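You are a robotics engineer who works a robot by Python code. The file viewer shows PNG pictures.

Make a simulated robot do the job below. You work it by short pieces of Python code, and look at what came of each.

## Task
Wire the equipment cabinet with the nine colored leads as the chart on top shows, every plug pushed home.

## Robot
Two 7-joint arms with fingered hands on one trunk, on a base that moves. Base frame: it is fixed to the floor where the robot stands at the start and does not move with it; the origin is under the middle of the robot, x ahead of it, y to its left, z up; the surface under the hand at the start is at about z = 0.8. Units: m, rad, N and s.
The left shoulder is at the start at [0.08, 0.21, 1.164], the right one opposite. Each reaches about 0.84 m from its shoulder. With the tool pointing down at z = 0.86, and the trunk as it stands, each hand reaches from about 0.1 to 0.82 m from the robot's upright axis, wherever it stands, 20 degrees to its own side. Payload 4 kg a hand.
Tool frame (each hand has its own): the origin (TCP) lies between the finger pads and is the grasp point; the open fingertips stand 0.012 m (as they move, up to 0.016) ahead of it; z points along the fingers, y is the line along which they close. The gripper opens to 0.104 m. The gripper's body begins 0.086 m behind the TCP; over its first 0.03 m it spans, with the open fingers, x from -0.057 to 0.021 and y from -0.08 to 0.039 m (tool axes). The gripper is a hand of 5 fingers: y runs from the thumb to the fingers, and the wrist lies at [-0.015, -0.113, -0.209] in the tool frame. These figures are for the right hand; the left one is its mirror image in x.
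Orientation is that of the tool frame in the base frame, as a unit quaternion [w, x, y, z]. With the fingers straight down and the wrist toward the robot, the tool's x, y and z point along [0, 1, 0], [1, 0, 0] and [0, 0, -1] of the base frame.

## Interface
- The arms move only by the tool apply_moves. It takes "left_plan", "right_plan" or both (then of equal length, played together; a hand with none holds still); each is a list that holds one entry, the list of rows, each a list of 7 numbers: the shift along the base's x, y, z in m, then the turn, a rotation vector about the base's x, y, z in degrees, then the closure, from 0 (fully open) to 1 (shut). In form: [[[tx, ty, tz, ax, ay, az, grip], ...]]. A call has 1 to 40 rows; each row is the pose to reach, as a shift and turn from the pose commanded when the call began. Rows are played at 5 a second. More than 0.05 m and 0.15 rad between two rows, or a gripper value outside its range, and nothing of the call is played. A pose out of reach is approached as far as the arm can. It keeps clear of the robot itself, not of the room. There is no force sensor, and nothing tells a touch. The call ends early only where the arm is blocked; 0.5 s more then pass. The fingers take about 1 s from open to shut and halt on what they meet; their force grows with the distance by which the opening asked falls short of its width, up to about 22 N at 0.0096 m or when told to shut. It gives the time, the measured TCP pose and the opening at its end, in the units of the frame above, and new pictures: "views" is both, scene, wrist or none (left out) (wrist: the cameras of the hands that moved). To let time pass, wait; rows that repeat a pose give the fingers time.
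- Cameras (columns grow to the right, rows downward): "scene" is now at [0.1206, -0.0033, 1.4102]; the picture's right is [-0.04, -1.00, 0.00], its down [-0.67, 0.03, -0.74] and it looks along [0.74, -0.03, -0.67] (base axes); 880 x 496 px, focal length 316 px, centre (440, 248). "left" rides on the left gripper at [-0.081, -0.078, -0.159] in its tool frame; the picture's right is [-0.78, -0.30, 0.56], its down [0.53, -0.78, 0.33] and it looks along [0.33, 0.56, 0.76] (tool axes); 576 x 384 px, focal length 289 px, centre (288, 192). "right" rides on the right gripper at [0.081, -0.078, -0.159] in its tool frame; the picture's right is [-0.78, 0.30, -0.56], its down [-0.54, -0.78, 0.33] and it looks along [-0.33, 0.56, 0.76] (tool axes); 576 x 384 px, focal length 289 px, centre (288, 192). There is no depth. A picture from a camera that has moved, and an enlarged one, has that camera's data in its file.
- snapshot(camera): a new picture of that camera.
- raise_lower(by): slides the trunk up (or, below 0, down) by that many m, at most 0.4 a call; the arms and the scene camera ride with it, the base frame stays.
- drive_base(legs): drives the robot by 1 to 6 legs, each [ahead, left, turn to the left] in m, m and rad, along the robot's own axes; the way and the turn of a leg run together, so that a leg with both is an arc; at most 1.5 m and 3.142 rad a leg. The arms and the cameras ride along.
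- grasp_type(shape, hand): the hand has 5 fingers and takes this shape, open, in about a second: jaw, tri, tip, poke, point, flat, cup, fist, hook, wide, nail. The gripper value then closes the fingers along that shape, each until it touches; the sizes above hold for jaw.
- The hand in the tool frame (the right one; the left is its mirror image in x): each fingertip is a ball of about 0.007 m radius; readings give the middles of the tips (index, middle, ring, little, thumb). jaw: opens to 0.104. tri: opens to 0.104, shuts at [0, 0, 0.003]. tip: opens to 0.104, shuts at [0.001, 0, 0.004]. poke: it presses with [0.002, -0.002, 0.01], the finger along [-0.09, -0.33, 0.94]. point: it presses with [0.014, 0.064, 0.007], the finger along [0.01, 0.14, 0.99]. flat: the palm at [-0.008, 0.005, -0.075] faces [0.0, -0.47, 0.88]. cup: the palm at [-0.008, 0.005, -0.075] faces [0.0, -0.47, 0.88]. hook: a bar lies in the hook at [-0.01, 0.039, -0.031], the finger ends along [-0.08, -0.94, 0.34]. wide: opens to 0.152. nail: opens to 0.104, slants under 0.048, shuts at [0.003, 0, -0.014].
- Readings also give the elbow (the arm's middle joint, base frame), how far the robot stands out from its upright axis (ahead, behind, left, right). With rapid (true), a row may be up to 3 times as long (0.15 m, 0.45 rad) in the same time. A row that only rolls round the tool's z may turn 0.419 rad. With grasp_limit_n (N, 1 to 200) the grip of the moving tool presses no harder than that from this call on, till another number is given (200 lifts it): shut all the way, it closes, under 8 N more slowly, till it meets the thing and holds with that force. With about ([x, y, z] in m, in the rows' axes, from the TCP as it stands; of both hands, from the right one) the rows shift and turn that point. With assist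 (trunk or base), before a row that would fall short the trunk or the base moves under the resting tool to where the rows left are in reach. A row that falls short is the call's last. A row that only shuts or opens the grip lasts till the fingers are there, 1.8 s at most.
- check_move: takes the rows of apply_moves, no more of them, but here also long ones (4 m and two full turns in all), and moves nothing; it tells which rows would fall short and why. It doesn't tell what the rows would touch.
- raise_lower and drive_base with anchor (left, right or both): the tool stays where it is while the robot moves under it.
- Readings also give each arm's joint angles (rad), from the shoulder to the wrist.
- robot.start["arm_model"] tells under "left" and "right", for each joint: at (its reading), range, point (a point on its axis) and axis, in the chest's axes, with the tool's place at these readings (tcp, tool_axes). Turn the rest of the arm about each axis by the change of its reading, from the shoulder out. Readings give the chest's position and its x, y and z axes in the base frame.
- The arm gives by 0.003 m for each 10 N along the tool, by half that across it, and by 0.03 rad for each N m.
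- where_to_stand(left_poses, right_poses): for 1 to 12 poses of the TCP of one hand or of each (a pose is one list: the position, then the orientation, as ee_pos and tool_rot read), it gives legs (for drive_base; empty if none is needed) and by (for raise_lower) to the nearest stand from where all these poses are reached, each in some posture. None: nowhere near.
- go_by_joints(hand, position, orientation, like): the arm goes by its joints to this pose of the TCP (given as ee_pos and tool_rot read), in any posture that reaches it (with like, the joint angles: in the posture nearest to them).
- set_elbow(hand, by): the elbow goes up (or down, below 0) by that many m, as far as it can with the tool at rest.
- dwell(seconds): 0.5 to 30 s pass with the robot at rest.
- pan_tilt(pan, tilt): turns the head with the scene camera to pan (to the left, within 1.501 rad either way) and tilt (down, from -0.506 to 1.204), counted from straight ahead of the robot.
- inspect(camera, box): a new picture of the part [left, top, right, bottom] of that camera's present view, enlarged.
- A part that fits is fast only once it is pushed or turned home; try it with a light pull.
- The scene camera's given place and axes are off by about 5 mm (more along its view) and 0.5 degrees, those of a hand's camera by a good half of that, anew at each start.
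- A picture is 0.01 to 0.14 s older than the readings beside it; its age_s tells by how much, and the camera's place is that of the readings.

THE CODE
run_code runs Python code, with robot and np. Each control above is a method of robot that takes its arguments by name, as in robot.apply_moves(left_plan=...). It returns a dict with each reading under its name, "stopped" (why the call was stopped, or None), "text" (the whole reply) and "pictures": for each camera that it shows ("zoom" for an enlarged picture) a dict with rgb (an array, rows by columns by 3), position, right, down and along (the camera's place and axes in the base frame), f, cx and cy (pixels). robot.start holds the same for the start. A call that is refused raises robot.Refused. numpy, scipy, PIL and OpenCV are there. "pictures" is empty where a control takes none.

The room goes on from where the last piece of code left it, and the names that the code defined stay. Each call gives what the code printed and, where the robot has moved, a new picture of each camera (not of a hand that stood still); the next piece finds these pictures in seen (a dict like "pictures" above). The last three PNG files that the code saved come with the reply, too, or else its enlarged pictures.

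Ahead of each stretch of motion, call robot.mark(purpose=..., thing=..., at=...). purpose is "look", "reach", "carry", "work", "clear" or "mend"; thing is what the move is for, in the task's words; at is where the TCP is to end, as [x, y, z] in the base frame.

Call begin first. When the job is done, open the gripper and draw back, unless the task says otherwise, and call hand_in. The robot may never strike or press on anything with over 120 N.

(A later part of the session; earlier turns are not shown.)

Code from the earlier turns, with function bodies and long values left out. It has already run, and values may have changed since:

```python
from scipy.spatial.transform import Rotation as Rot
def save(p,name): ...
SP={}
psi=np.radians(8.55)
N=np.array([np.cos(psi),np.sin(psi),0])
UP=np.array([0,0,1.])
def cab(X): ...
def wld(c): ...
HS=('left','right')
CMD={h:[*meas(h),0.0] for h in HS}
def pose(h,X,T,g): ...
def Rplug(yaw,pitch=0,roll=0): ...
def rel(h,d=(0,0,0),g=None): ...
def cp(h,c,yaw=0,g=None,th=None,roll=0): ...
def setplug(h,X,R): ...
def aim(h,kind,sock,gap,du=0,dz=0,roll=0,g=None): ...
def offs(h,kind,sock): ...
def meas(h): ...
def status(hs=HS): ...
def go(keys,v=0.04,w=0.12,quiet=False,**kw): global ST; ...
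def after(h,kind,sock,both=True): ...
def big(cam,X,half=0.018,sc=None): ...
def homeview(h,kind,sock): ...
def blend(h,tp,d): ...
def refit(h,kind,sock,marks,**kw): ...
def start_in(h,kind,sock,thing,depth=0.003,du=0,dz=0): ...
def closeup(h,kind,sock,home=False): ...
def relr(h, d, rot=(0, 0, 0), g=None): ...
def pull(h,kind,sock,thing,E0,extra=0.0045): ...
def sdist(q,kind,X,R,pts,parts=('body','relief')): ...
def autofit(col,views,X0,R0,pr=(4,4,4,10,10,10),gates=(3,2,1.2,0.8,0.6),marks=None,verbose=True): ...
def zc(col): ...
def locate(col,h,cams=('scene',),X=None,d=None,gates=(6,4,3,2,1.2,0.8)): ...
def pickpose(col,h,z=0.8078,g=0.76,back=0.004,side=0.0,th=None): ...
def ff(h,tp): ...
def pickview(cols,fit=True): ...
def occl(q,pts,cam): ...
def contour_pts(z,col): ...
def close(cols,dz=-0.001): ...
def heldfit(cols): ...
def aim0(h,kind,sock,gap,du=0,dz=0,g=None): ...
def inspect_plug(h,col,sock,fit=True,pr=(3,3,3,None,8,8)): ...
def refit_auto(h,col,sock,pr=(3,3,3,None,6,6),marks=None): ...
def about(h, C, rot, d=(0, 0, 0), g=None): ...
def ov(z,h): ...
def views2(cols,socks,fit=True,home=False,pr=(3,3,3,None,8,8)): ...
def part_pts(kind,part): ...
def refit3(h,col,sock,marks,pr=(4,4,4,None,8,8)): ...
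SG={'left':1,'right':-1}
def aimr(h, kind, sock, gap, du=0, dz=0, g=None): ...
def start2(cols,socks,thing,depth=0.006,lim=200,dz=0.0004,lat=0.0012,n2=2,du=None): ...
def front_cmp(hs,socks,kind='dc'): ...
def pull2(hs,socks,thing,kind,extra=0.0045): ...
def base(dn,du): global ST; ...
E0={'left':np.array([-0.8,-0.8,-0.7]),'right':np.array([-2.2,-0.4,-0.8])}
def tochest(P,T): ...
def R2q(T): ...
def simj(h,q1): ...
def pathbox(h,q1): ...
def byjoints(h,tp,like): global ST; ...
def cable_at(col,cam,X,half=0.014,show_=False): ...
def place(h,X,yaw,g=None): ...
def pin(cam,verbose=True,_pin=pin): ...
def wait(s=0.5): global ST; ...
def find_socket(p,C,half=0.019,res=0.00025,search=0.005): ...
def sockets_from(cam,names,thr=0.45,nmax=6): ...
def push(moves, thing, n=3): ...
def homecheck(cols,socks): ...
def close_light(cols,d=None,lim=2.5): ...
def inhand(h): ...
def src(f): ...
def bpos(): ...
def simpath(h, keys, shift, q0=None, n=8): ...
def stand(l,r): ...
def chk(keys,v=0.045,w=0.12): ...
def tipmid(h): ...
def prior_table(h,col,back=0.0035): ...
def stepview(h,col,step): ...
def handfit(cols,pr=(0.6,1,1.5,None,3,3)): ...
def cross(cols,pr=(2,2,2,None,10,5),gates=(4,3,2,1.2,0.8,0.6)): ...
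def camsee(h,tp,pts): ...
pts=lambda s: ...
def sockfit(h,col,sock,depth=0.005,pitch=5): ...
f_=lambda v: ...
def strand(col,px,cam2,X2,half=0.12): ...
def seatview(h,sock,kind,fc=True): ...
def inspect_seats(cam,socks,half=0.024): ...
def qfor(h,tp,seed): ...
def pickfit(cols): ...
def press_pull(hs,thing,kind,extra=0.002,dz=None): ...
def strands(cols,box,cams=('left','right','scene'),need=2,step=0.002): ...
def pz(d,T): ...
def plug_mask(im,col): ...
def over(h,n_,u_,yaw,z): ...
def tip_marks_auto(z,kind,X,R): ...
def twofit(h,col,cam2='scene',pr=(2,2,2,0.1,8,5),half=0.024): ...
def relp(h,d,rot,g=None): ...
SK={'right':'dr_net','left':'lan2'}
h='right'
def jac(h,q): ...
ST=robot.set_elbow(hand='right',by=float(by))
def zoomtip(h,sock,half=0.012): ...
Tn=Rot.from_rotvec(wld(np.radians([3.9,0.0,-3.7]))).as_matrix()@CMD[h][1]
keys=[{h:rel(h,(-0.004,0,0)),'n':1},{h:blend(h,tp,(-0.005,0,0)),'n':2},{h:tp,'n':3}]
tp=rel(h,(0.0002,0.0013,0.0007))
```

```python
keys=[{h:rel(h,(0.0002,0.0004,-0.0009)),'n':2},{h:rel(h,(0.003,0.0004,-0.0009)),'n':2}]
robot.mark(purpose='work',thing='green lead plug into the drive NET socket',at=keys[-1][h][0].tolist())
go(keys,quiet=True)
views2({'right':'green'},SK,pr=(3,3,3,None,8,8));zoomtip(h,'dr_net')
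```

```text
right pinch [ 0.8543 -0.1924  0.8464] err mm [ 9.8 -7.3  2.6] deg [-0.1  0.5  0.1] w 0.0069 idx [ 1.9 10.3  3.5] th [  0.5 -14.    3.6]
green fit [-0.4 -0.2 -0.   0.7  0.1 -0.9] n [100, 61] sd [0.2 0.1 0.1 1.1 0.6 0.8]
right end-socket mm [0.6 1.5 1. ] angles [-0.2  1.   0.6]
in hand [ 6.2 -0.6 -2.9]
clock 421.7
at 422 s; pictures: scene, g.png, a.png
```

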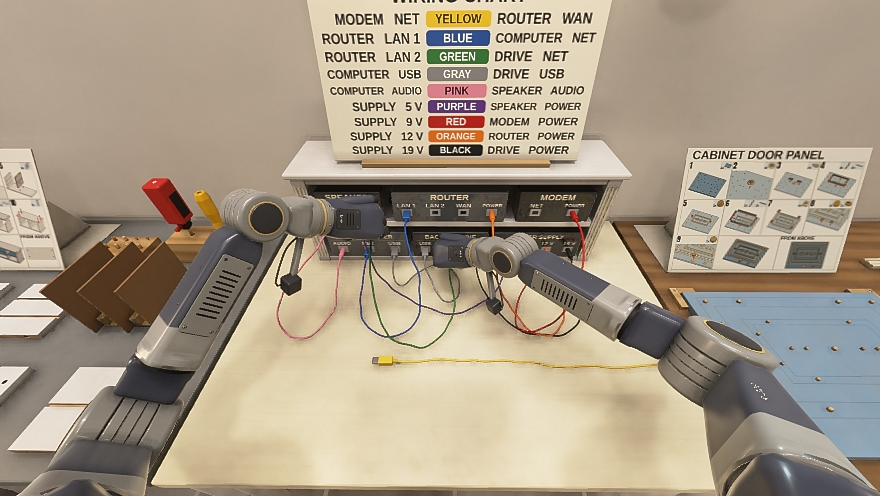

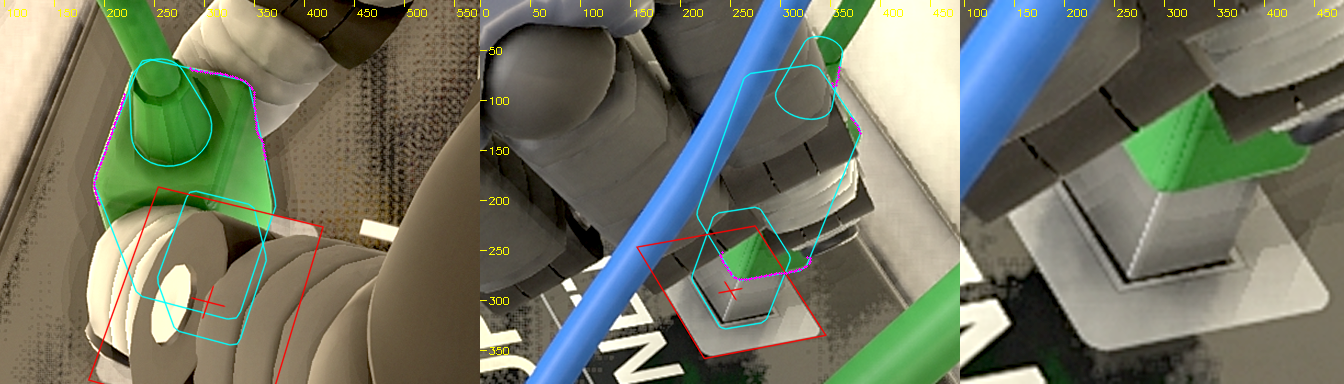

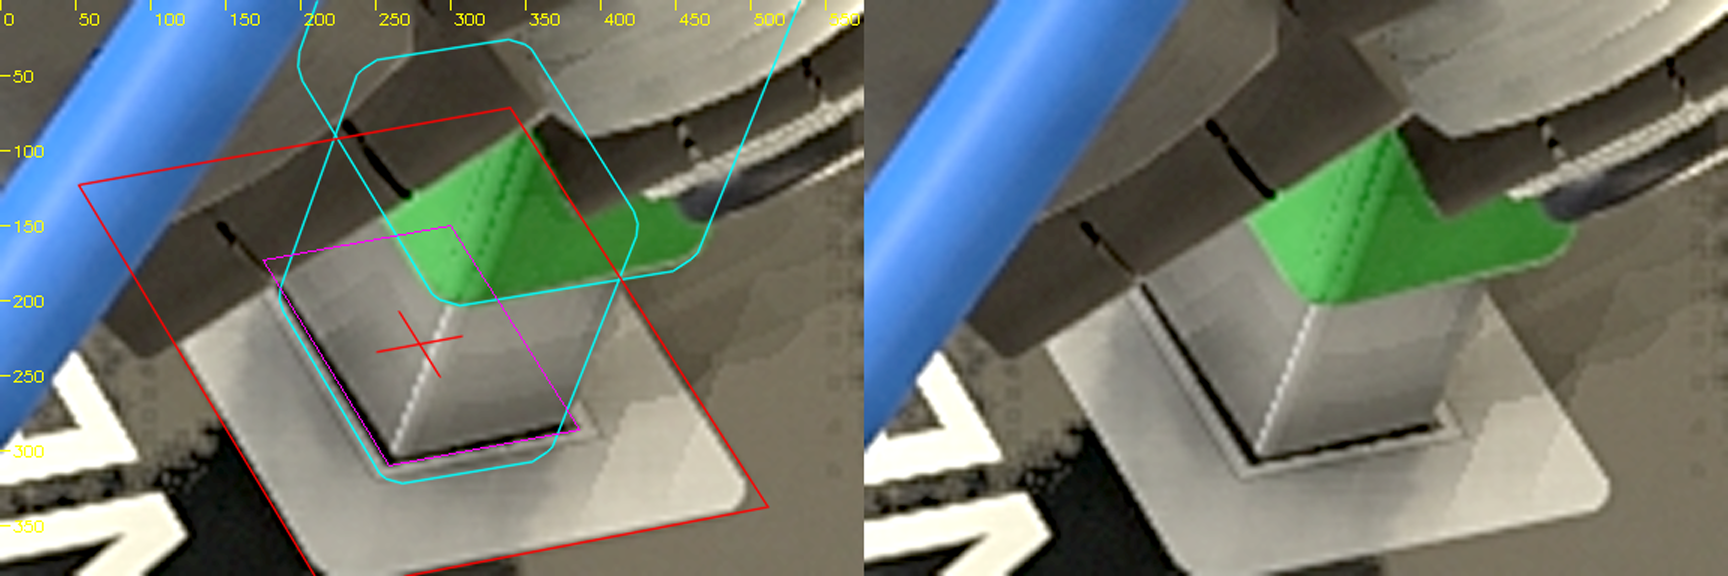

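```python
E0[h]=np.array([10.4,-7.2,2.5])
keys=[{h:rel(h,(0.005,-0.0003,0)),'n':2},{h:rel(h,(0.011,-0.001,0)),'n':2},{h:rel(h,(0.0165,-0.0025,0)),'n':2}]
robot.mark(purpose='work',thing='green lead plug into the drive NET socket',at=keys[-1][h][0].tolist())
go(keys,quiet=True)
for c in HS: pin(c,False)
status([h]);offs(h,'net','dr_net')
setplug(h,SP['dr_net']+0.0003*UP-0.0145*N,Rplug(psi));homecheck({h:'green'},SK)
```

```text
right pinch [ 0.866  -0.1922  0.8467] err mm [ 5.  -4.7  2.9] deg [-0.1  0.8  0.4] w 0.0071 idx [1.4 9.2 3.9] th [  2.9 -14.6   3.1]
right end-socket mm [12.2  1.8  1.1] angles [0.1 0.6 0.6]
green fit [-0.4  1.5 -0.   3.1 -1.5 -2.6] n [96, 69] sd [0.2 0.1 0.2 1.1 0.7 0.8]
right end-socket mm [10.8  0.3  1. ] angles [-2.6  1.5  3.2]
in hand [ 4.8 -0.9 -3.5]
at 423 s; pictures: scene, right, g.png
```

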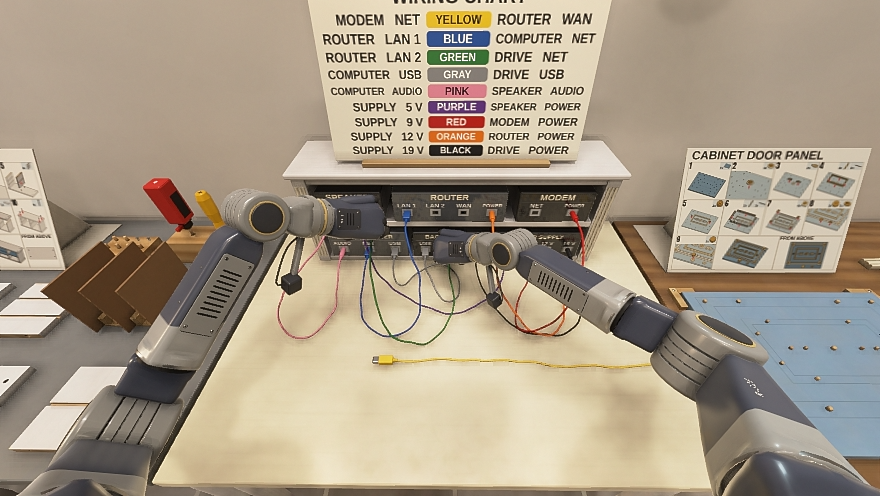

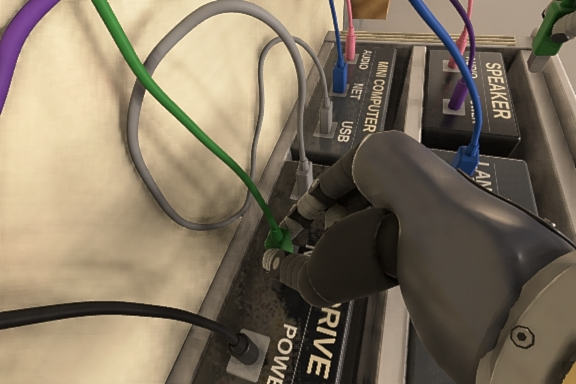

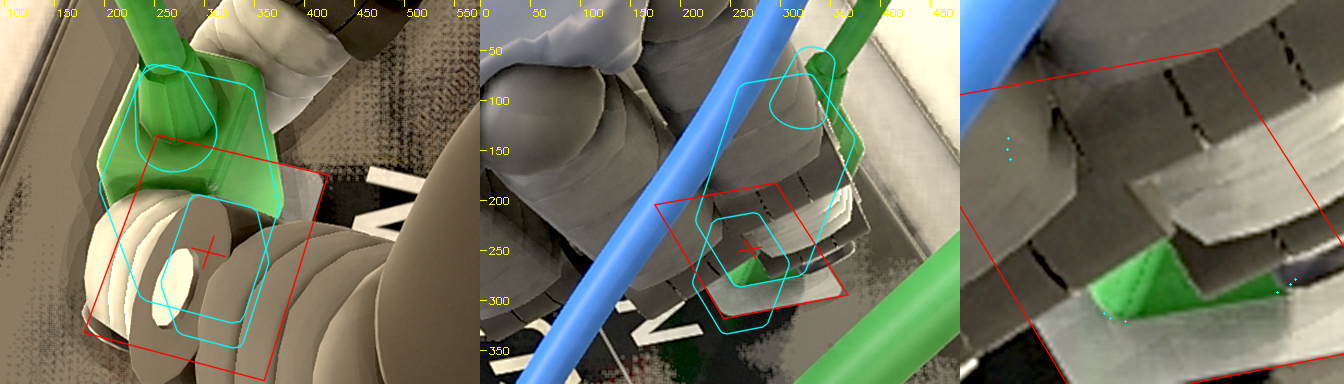

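```python
import inspect as _i
tp=rel(h,(0.0015,-0.0014,0))
robot.mark(purpose='work',thing='green lead plug in the drive NET socket',at=tp[0].tolist())
go([{h:tp,'n':1}],quiet=True)
for c in HS: pin(c,False)
status([h]);a_=seatview(h,SK[h],'net')
pull2([h],SK,'green lead plug in the drive NET socket','net');b_=seatview(h,SK[h],'net')
save(np.vstack([a_,b_]),'g.png')
```

```text
right pinch [ 0.8662 -0.1926  0.8469] err mm [ 3.7 -3.6  3.1] deg [-0.   0.9  0.5] w 0.0071 idx [1.4 9.2 3.9] th [  2.9 -14.6   3.1]
right pinch [ 0.8641 -0.1932  0.8458] err mm [12.8 -7.8  2.1] deg [0.  0.3 0. ] w 0.0067 idx [1.4 9.2 3.9] th [ -0.3 -13.8   2.6]
at 425 s; pictures: scene, g.png
```

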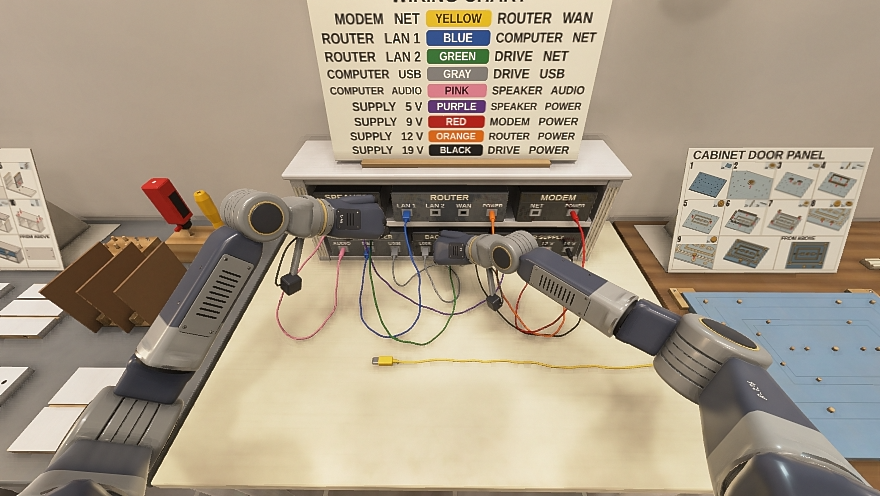

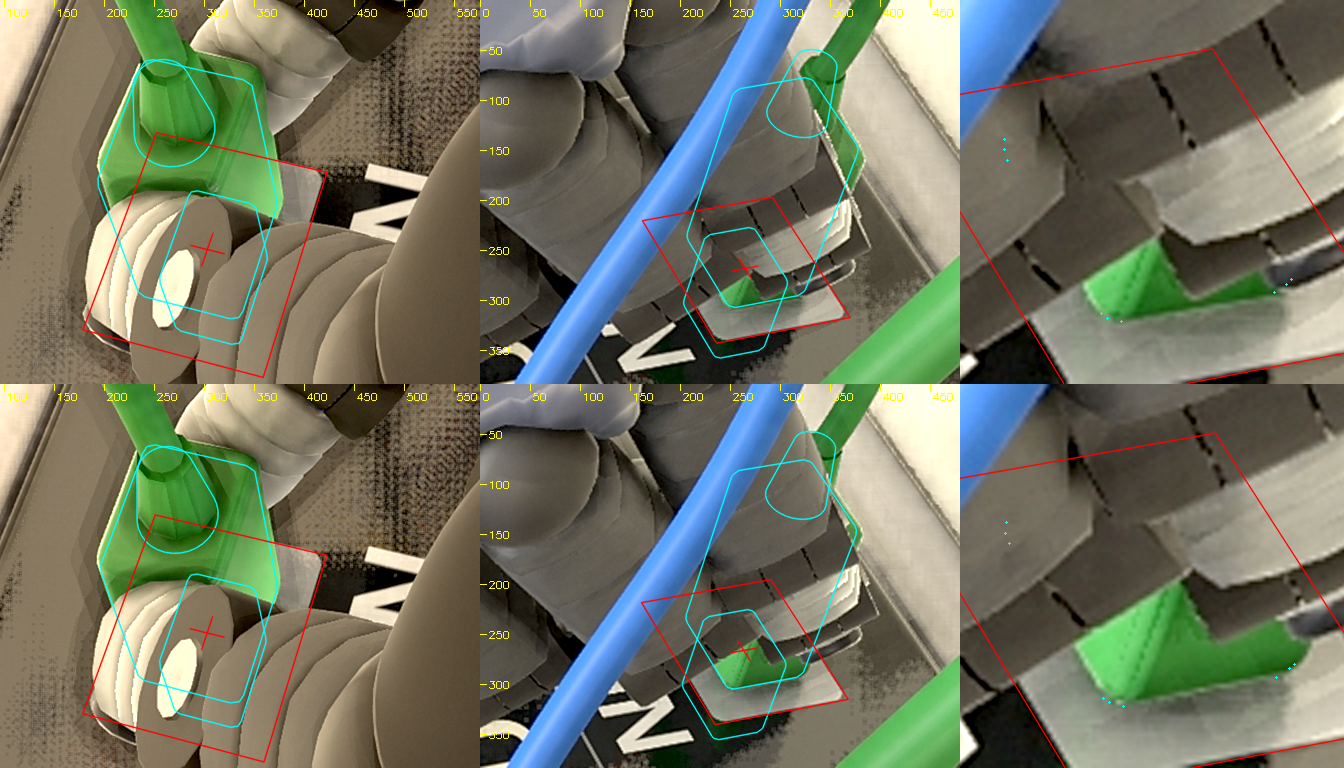

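```python
E0['right']=np.array([10.4,-7.2,2.5]);E0['left']=cab(meas('left')[0]-CMD['left'][0])*1e3
R_='right';L_='left'
k0={R_:rel(R_,(0.002,0,0),0.72),'n':2}
k1={R_:rel(R_,(-0.025,0,0.025),0.72)}
keys=[k0,k1,{R_:ff(R_,cp(R_,(0.77,-0.20,0.925),g=0.72))},{R_:ff(R_,cp(R_,(0.75,-0.25,0.99),g=0.72))}]
print(chk(keys))
tpL=aim0(L_,'net','lan2',0.006,dz=0.0003);Rw=ff(R_,cp(R_,(0.81,-0.39,1.005),g=0.72))
keys2=keys+[{R_:blend(R_,Rw,(-0.02,0.03,0)),L_:blend(L_,tpL,(-0.05,0.03,0.022))},{R_:Rw,L_:blend(L_,tpL,(-0.018,0,0.002))},{R_:Rw,L_:tpL,'n':2}]
print(chk(keys2));print(simpath(R_,[k[R_] for k in keys2],(0,0)),simpath(L_,[k[L_] for k in keys2 if L_ in k],(0,0)))
robot.mark(purpose='clear',thing='green lead plug in the drive NET socket',at=keys[-1][R_][0].tolist())
go(keys,v=0.04)
robot.mark(purpose='carry',thing='green lead plug to the router LAN 2 socket',at=tpL[0].tolist())
go(keys2[4:],v=0.04,quiet=True)
h=L_;views2({'left':'green'},SK,pr=(3,3,3,None,8,8));zoomtip(h,'lan2');print(ST['left_joint angles'],ST['right_joint angles'])
```

```text
OK
OK
(array([ 0.99,  1.21, -1.2 ,  1.54,  1.55, -0.93, -1.52]), np.float64(0.0), np.float64(0.88)) (array([ 0.33,  1.06, -0.99,  1.32,  0.92, -0.92, -1.14]), np.float64(0.0), np.float64(1.09))
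right pinch [ 0.7502 -0.2492  0.9902] err mm [10.6 -6.4  2.7] deg [0.2 0.6 0.1] w 0.0296 idx [-0.6 20.9  4.1] th [ -0.4 -23.8   3.1]
left pinch [ 0.8464 -0.1578  0.9609] err mm [ 1.1 -1.6 -1.9] deg [ 0.4  0.1 -0.2] w 0.0131 idx [-0.8 13.1  4.4] th [  0.4 -13.2   2.6]
green fit [ 0.9  0.2 -0.3  3.  -2.4  0.3] n [105, 115] sd [0.1 0.1 0.1 1.  0.4 0.9]
left end-socket mm [-7.  -0.4  0.2] angles [0.  2.3 3.4]
in hand [ 6.5 -0.7 -2.6]
clock 429.8
[0.326, 1.061, -0.995, 1.323, 0.911, -0.922, -1.127] [0.986, 1.262, -1.229, 1.485, 1.625, -0.911, -1.55]
at 430 s; pictures: scene, right, left, g.png, a.png
```

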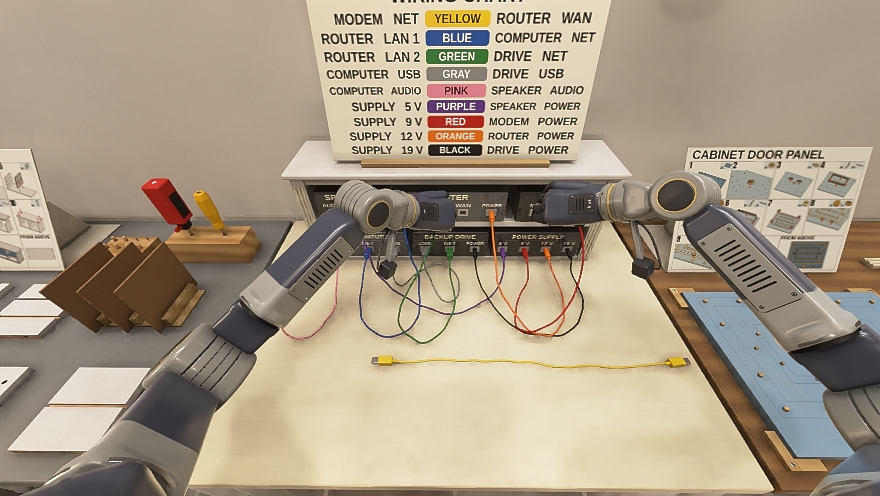

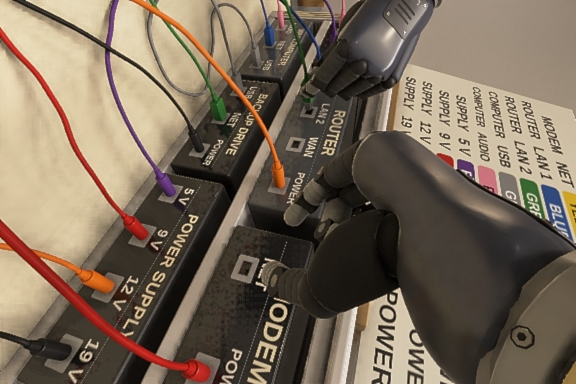

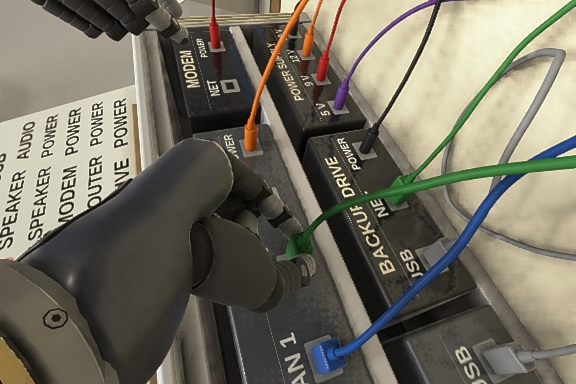

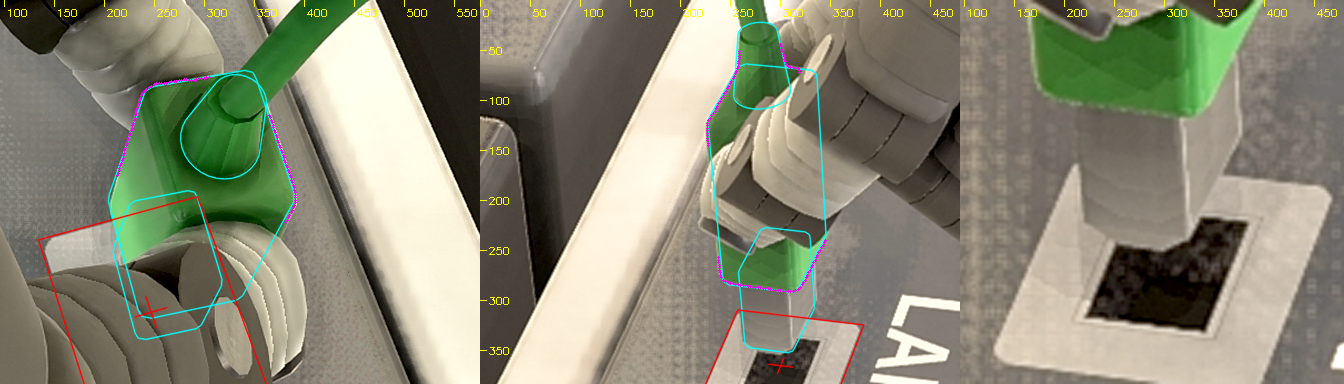

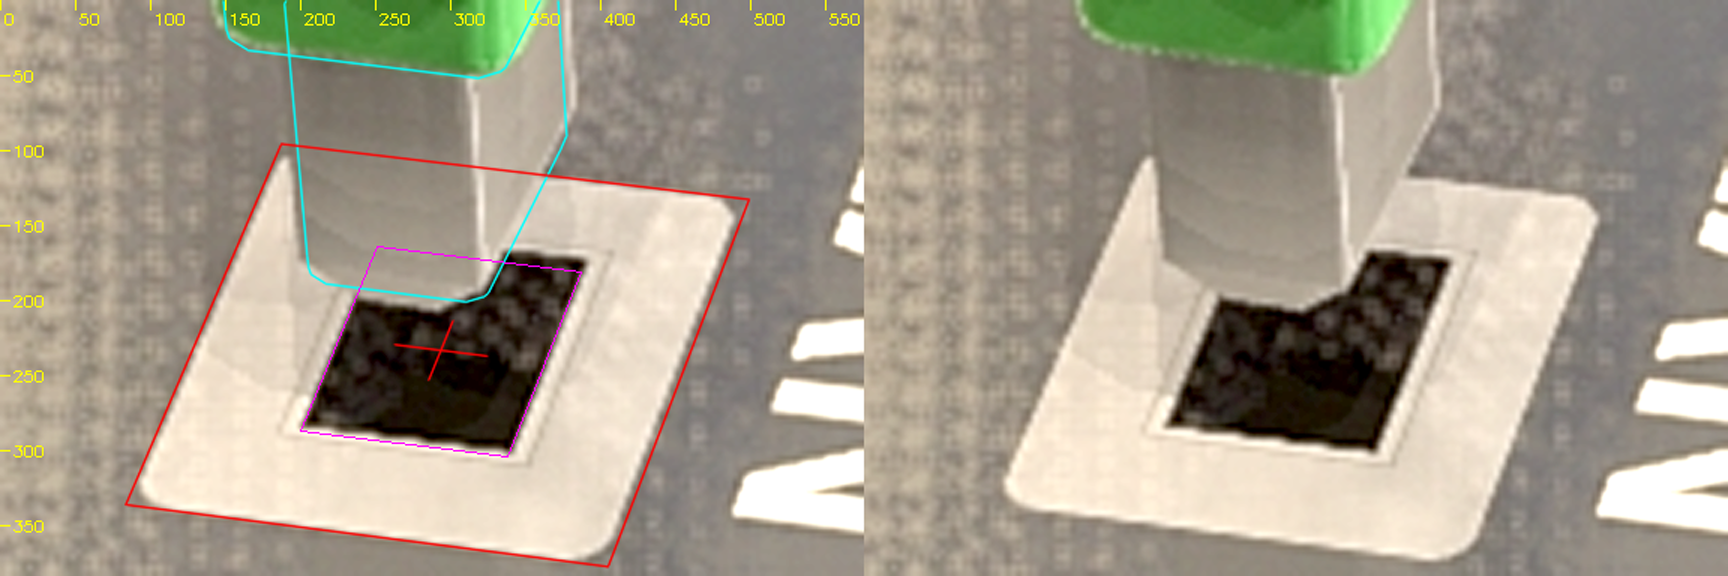

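```python
E0[h]=cab(meas(h)[0]-CMD[h][0])*1e3
tp=aim(h,'net','lan2',0.0022,0,0.0002)
robot.mark(purpose='work',thing='green lead plug into the router LAN 2 socket',at=tp[0].tolist())
go([{h:tp,'n':2}],quiet=True)
views2({h:'green'},SK,pr=(3,3,3,None,8,8));zoomtip(h,'lan2')
```

```text
left pinch [ 0.851  -0.1568  0.9629] err mm [ 0.7 -1.1 -1.2] deg [ 0.5 -0.2 -0.2] w 0.0131 idx [-0.8 13.1  4.4] th [  0.4 -13.2   2.6]
green fit [-0.1 -0.1 -0.1  0.6 -0.  -0.3] n [106, 121] sd [0.1 0.1 0.1 1.  0.4 1. ]
left end-socket mm [-2.6  0.3  1. ] angles [-0.2  0.3  0.7]
in hand [ 6.3 -0.9 -2.9]
clock 430.5
at 431 s; pictures: scene, left, g.png, a.png
```

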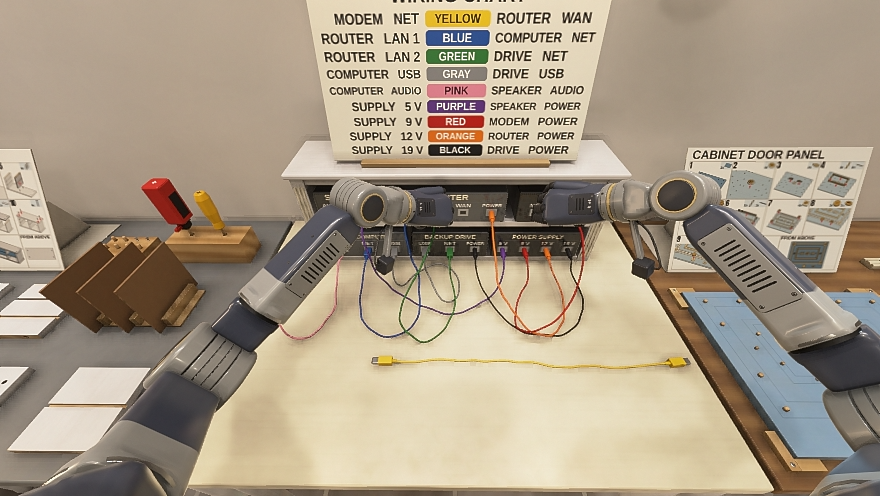

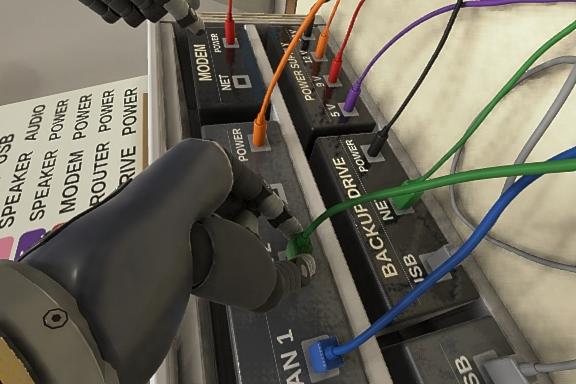

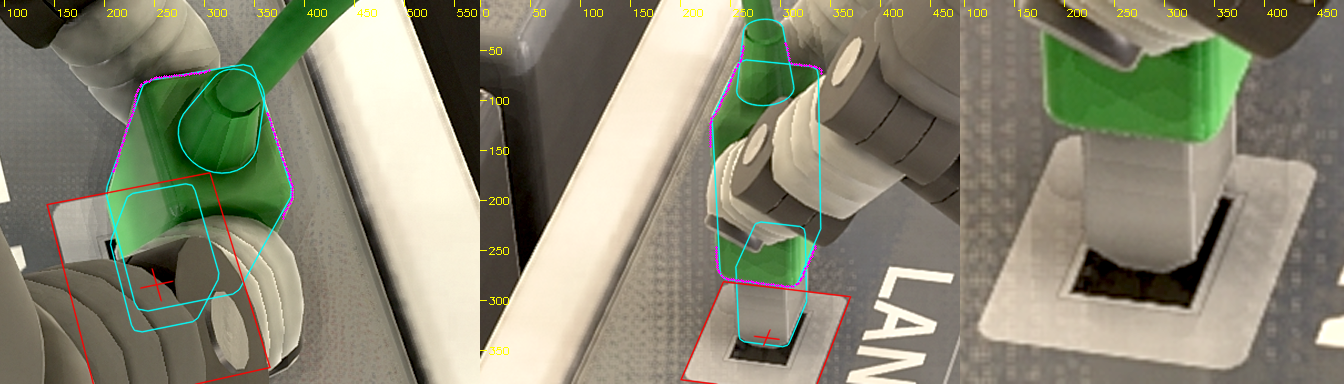

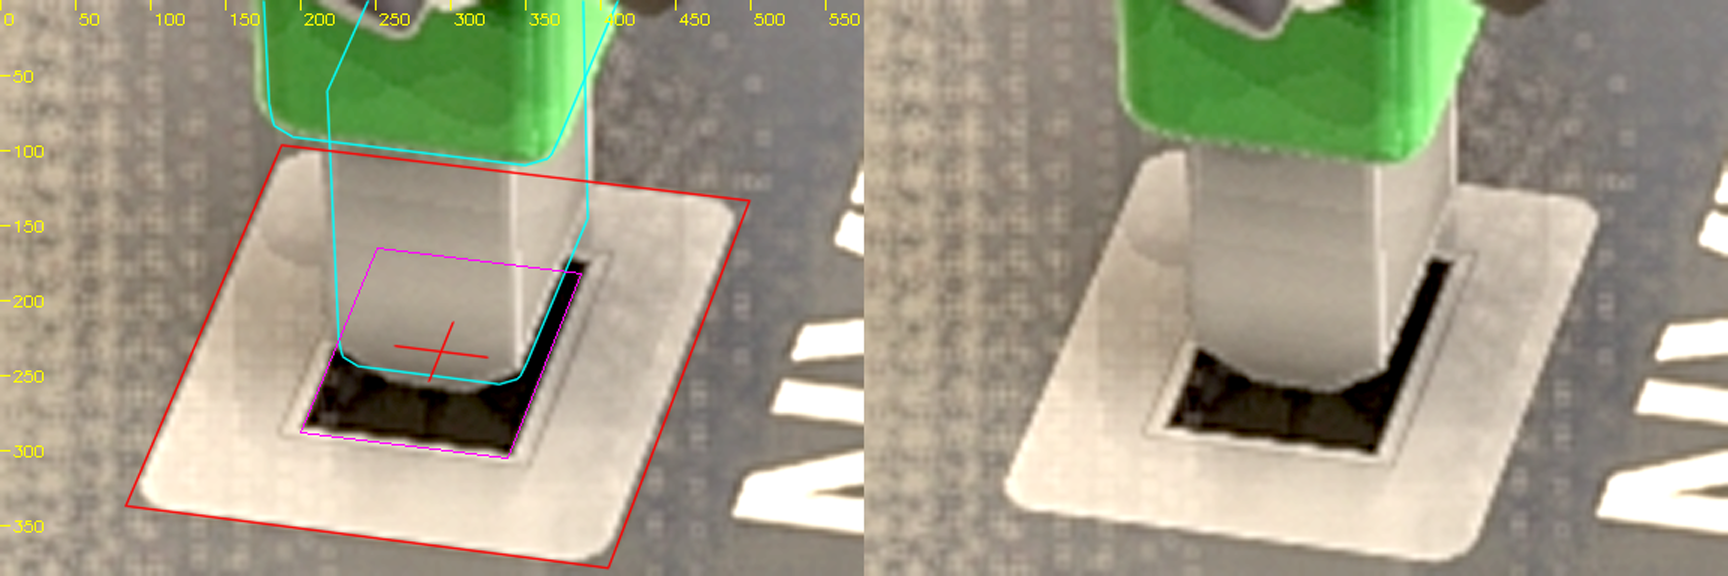

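```python
keys=[{h:rel(h,(0.001,-0.0001,-0.0006)),'n':1},{h:rel(h,(0.0058,-0.0001,-0.0006)),'n':3}]
robot.mark(purpose='work',thing='green lead plug into the router LAN 2 socket',at=keys[-1][h][0].tolist())
go(keys,quiet=True)
views2({h:'green'},SK,pr=(3,3,3,None,8,8));zoomtip(h,'lan2')
```

```text
left pinch [ 0.8561 -0.1587  0.9618] err mm [ 0.1 -2.9 -1.7] deg [ 0.4 -0.3 -0.2] w 0.0138 idx [-2.3 13.1  3.8] th [ -1.2 -12.3   2.1]
green fit [-0.8 -0.5  0.3 -2.2 -0.9  2.1] n [97, 112] sd [0.2 0.2 0.1 1.1 0.5 1.1]
left end-socket mm [ 1.8 -1.2  0.6] angles [ 1.8  1.2 -1.7]
in hand [ 5.6 -1.4 -2.6]
clock 431.8
at 432 s; pictures: scene, left, g.png, a.png
```

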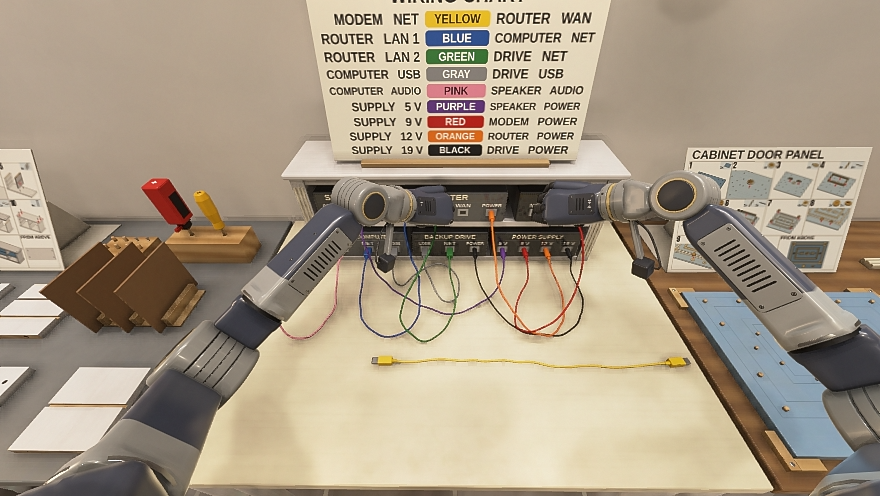

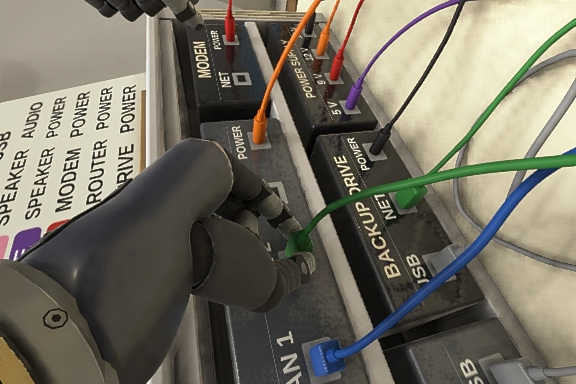

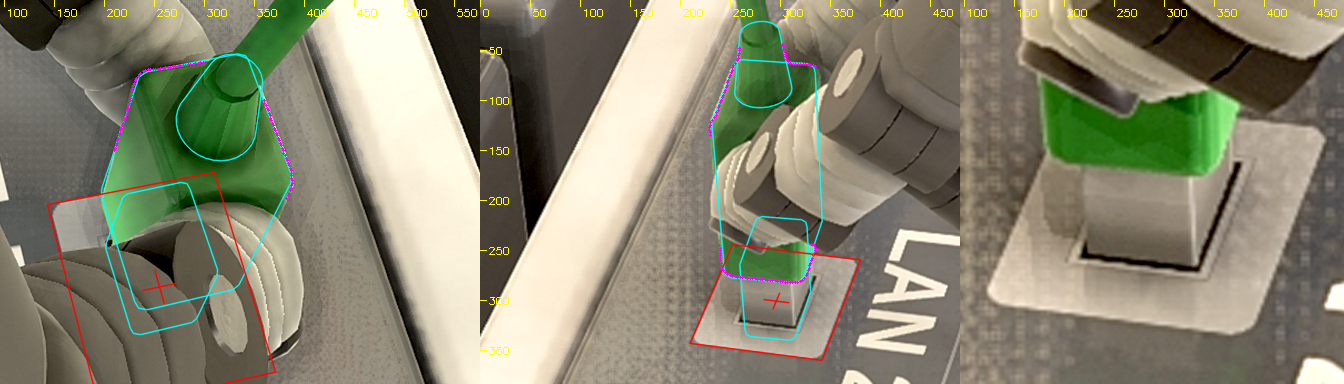

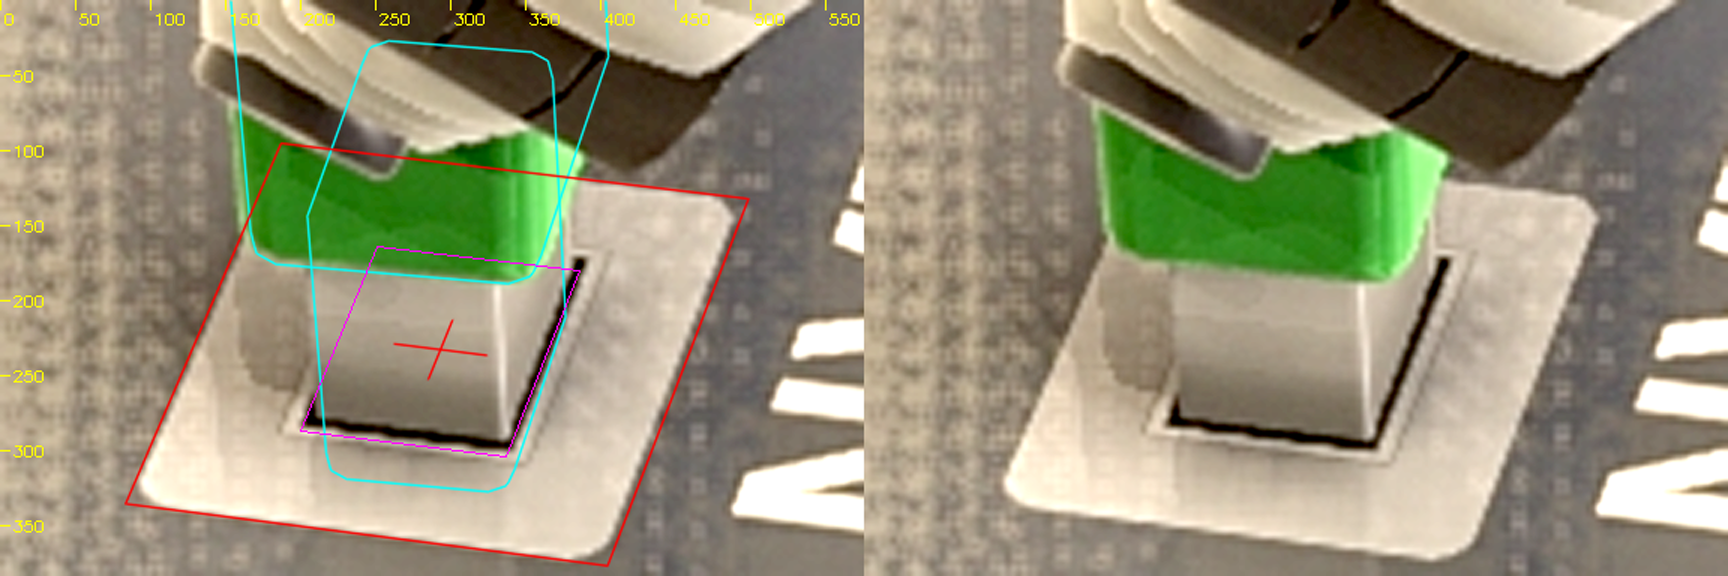

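```python
keys=[{h:rel(h,(0.005,0.0008,0)),'n':2},{h:rel(h,(0.010,0.0014,0)),'n':2},{h:rel(h,(0.015,0.003,0)),'n':2}]
robot.mark(purpose='work',thing='green lead plug into the router LAN 2 socket',at=keys[-1][h][0].tolist())
go(keys,quiet=True)
for c in HS: pin(c,False)
status([h]);offs(h,'net','lan2')
setplug(h,SP['lan2']+0.0003*UP-0.0145*N,Rplug(psi));homecheck({h:'green'},SK)
```

```text
left pinch [ 0.8666 -0.1576  0.9623] err mm [-4.4 -4.8 -1.1] deg [ 0.3 -0.  -0.6] w 0.0136 idx [-1.2 11.8  2.3] th [ -1.2 -12.3   2.1]
left end-socket mm [12.3 -0.3  1. ] angles [ 1.4  1.  -1.8]
green fit [-0.2 -1.2  0.  -1.5 -0.8  0.4] n [104, 122] sd [0.2 0.1 0.1 1.1 0.5 1. ]
left end-socket mm [11.1 -1.   0.7] angles [ 0.4  0.8 -1.5]
in hand [ 4.4 -1.7 -2.9]
at 434 s; pictures: scene, left, g.png
```

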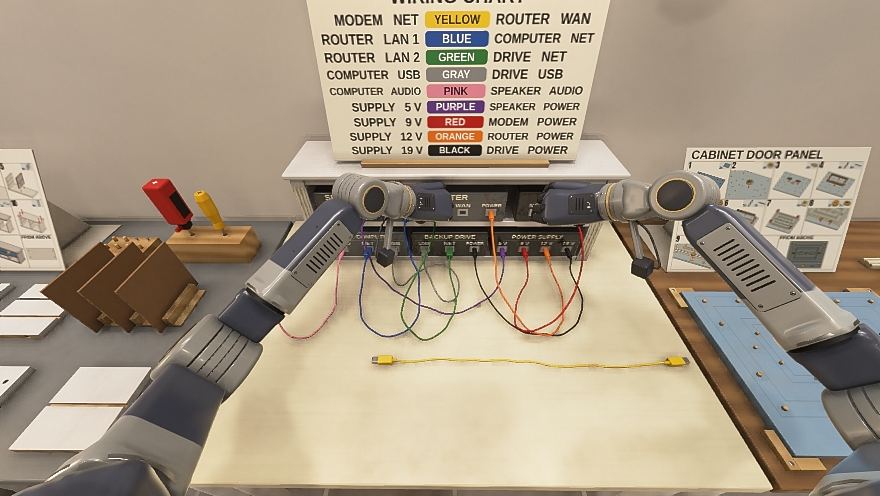

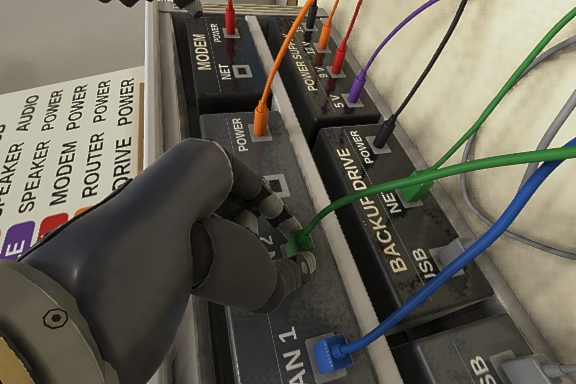

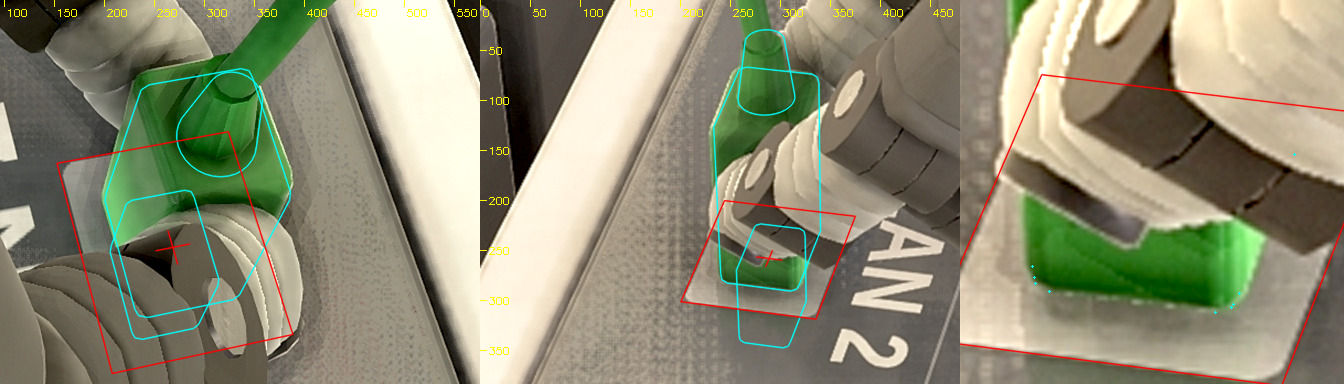

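```python
E0[h]=np.array([0.9,-1.6,-1.5])
tp=rel(h,(0.0018,0.0012,0))
robot.mark(purpose='work',thing='green lead plug in the router LAN 2 socket',at=tp[0].tolist())
go([{h:tp,'n':1}],quiet=True)
for c in HS: pin(c,False)
status([h]);a_=seatview(h,SK[h],'net')
pull2([h],SK,'green lead plug in the router LAN 2 socket','net');b_=seatview(h,SK[h],'net')
save(np.vstack([a_,b_]),'g.png')
pin('scene',False)
ya=locate('yellow','left');yb=locate('yellow','right')
save(np.hstack([ya,yb]),'a.png')
```

```text
left pinch [ 0.867  -0.1573  0.9623] err mm [-5.9 -5.7 -1.1] deg [ 0.2  0.3 -0.6] w 0.0136 idx [-1.2 11.8  2.3] th [ -1.2 -12.3   2.1]
left pinch [ 0.8653 -0.1572  0.9619] err mm [ 3.7 -1.5 -1.6] deg [ 0.2  0.1 -0.2] w 0.0134 idx [-1.2 11.8  2.3] th [  0.1 -11.8   2.5]
yellow left [ 0.601  -0.063   0.8061] yaw 89.9 [244]
yellow right [ 0.601  -0.6366  0.8061] yaw -85.4 [237]
at 435 s; pictures: scene, a.png
```

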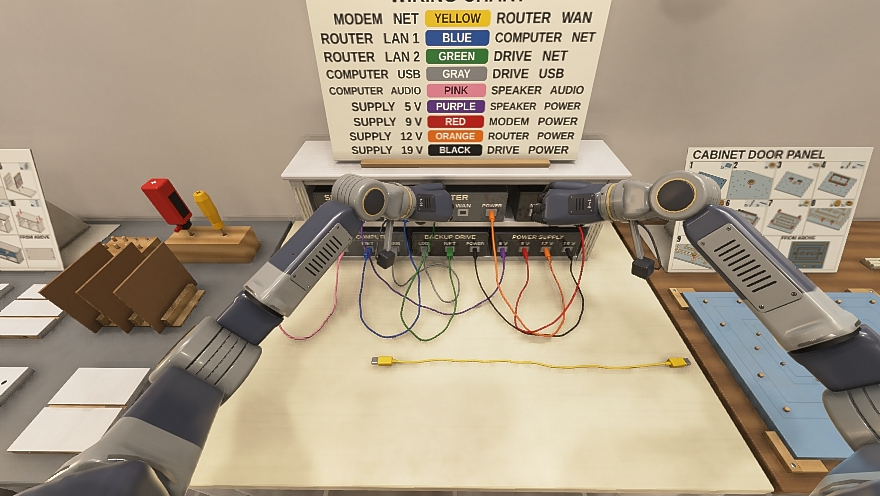

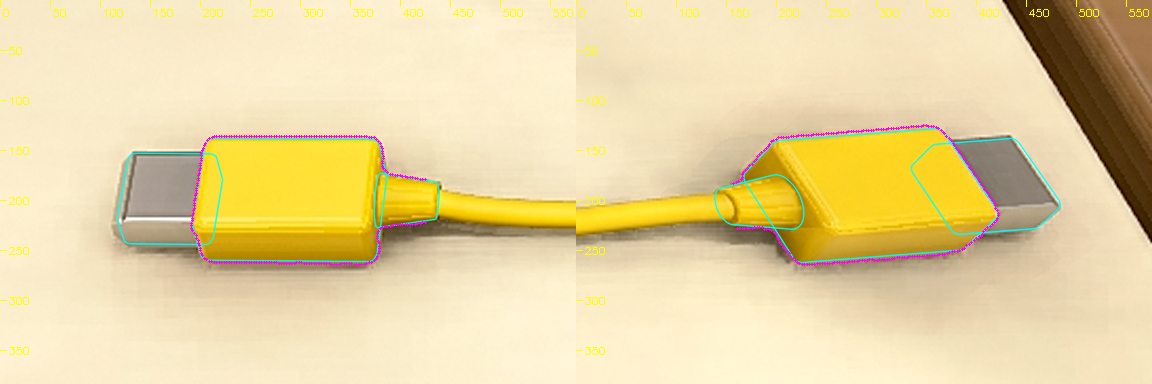

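```python
save(np.vstack([a_,b_]),'g.png')
b0=cab(np.r_[ST['robot x, y, heading'][:2],0]);print(b0)
for bn in (0.095,0.12,0.145,0.1725):
  for bu in (-0.31,-0.34):
    sh=(bn-b0[0],bu-b0[1]);out=[]
    for h_,s in (('left','wan'),('right','md_net')):
        pk=pickpose('yellow',h_,z=0.8082,g=0.77,back=0.0045)
        st=(meas(h_)[0]+wld([sh[0]-0.04,sh[1],0.03]),meas(h_)[1])
        uu=cab(SP[s])[1]
        ks=[st,blend(h_,pk,(0,0,0.06)),pk]
        q,e,m=simpath(h_,ks,sh,q0=np.array(ST[h_+'_joint angles'])) if False else (None,None,None)
        # start pose rides with the base
        A=np.array(ST['chest axes']).T
        q,e,m=simpath(h_,ks,sh)
        ks2=[blend(h_,pk,(0,0,0.03)),cp(h_,(0.62,-0.305+SG[h_]*0.17,0.92),yaw=SG[h_]*30),cp(h_,(0.70,uu+SG[h_]*0.04,0.96)),cp(h_,(0.866,uu,0.962))]
        q2,e2,m2=simpath(h_,ks2,sh,q0=q)
        print(bn,bu,h_,q,e,m,'|',q2,e2,m2,'sv %.3f'%np.linalg.svd(jac(h_,q2))[1][-1])
```

```text
[ 0.1728 -0.1801  0.    ]
0.095 -0.31 left [ 0.46  0.43 -1.13  1.58 -0.63 -1.59  0.26] 0.0 0.42 | [ 0.26  1.25 -0.93  0.75  1.44 -0.82 -1.76] 0.0 0.71 sv 0.057
0.095 -0.31 right [ 1.08  0.55 -1.58  1.72 -0.45 -1.42  0.23] 0.0 0.59 | [ 0.37  1.34 -1.25  0.8   1.68 -0.7  -1.7 ] 0.0 0.77 sv 0.053
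0.095 -0.34 left [ 0.58  0.39 -1.13  1.61 -0.64 -1.51  0.19] 0.0 0.5 | [ 0.31  1.24 -0.91  0.74  1.47 -0.86 -1.83] 0.0 0.71 sv 0.058
0.095 -0.34 right [ 0.95  0.56 -1.57  1.71 -0.45 -1.5   0.29] 0.0 0.5 | [ 0.3   1.34 -1.24  0.79  1.62 -0.68 -1.64] 0.0 0.75 sv 0.052
0.12 -0.31 left [ 0.54  0.35 -1.19  1.66 -0.7  -1.6   0.23] 0.0 0.41 | [ 0.34  1.2  -0.97  0.92  1.37 -0.83 -1.64] 0.0 0.89 sv 0.061
0.12 -0.31 right [ 1.22  0.5  -1.71  1.81 -0.49 -1.43  0.21] 0.0 0.58 | [ 0.46  1.33 -1.32  0.97  1.63 -0.66 -1.57] 0.0 0.83 sv 0.053
0.12 -0.34 left [ 0.67  0.29 -1.19  1.7  -0.72 -1.5   0.15] 0.0 0.51 | [ 0.38  1.17 -0.9   0.92  1.37 -0.89 -1.72] 0.0 0.89 sv 0.064
0.12 -0.34 right [ 1.08  0.51 -1.68  1.79 -0.5  -1.52  0.28] 0.0 0.49 | [ 0.39  1.33 -1.31  0.96  1.56 -0.65 -1.49] 0.0 0.83 sv 0.051
0.145 -0.31 left [ 0.64  0.24 -1.25  1.74 -0.78 -1.58  0.19] 0.0 0.43 | [ 0.34  1.07 -0.81  1.08  1.17 -0.93 -1.59] 0.0 1.04 sv 0.070
0.145 -0.31 right [ 1.38  0.49 -1.87  1.89 -0.53 -1.44  0.22] 0.0 0.49 | [ 0.54  1.35 -1.4   1.12  1.59 -0.62 -1.45] 0.0 0.82 sv 0.050
0.145 -0.34 left [ 0.78  0.15 -1.24  1.78 -0.82 -1.45  0.09] 0.0 0.56 | [ 0.37  1.05 -0.74  1.08  1.17 -0.99 -1.67] 0.0 1.01 sv 0.073
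0.145 -0.34 right [ 1.23  0.49 -1.83  1.87 -0.54 -1.54  0.28] 0.0 0.47 | [ 0.47  1.33 -1.37  1.11  1.49 -0.62 -1.36] 0.0 0.83 sv 0.049
0.1725 -0.31 left [ 0.79  0.04 -1.3   1.82 -0.94 -1.48  0.1 ] 0.0 0.53 | [ 0.31  0.95 -0.64  1.23  1.   -1.05 -1.57] 0.0 0.95 sv 0.080
0.1725 -0.31 right [ 1.53  0.53 -2.06  1.97 -0.55 -1.47  0.27] 0.0 0.34 | [ 0.62  1.39 -1.51  1.27  1.57 -0.56 -1.32] 0.0 0.77 sv 0.045
0.1725 -0.34 left [ 0.86 -0.09 -1.18  1.86 -0.98 -1.3  -0.03] 0.0 0.7 | [ 0.35  0.93 -0.59  1.23  1.03 -1.1  -1.64] 0.0 0.91 sv 0.083
0.1725 -0.34 right [ 1.37  0.51 -2.02  1.95 -0.57 -1.57  0.32] 0.0 0.44 | [ 0.54  1.35 -1.44  1.26  1.42 -0.59 -1.22] 0.0 0.82 sv 0.046
at 435 s; pictures: g.png
```

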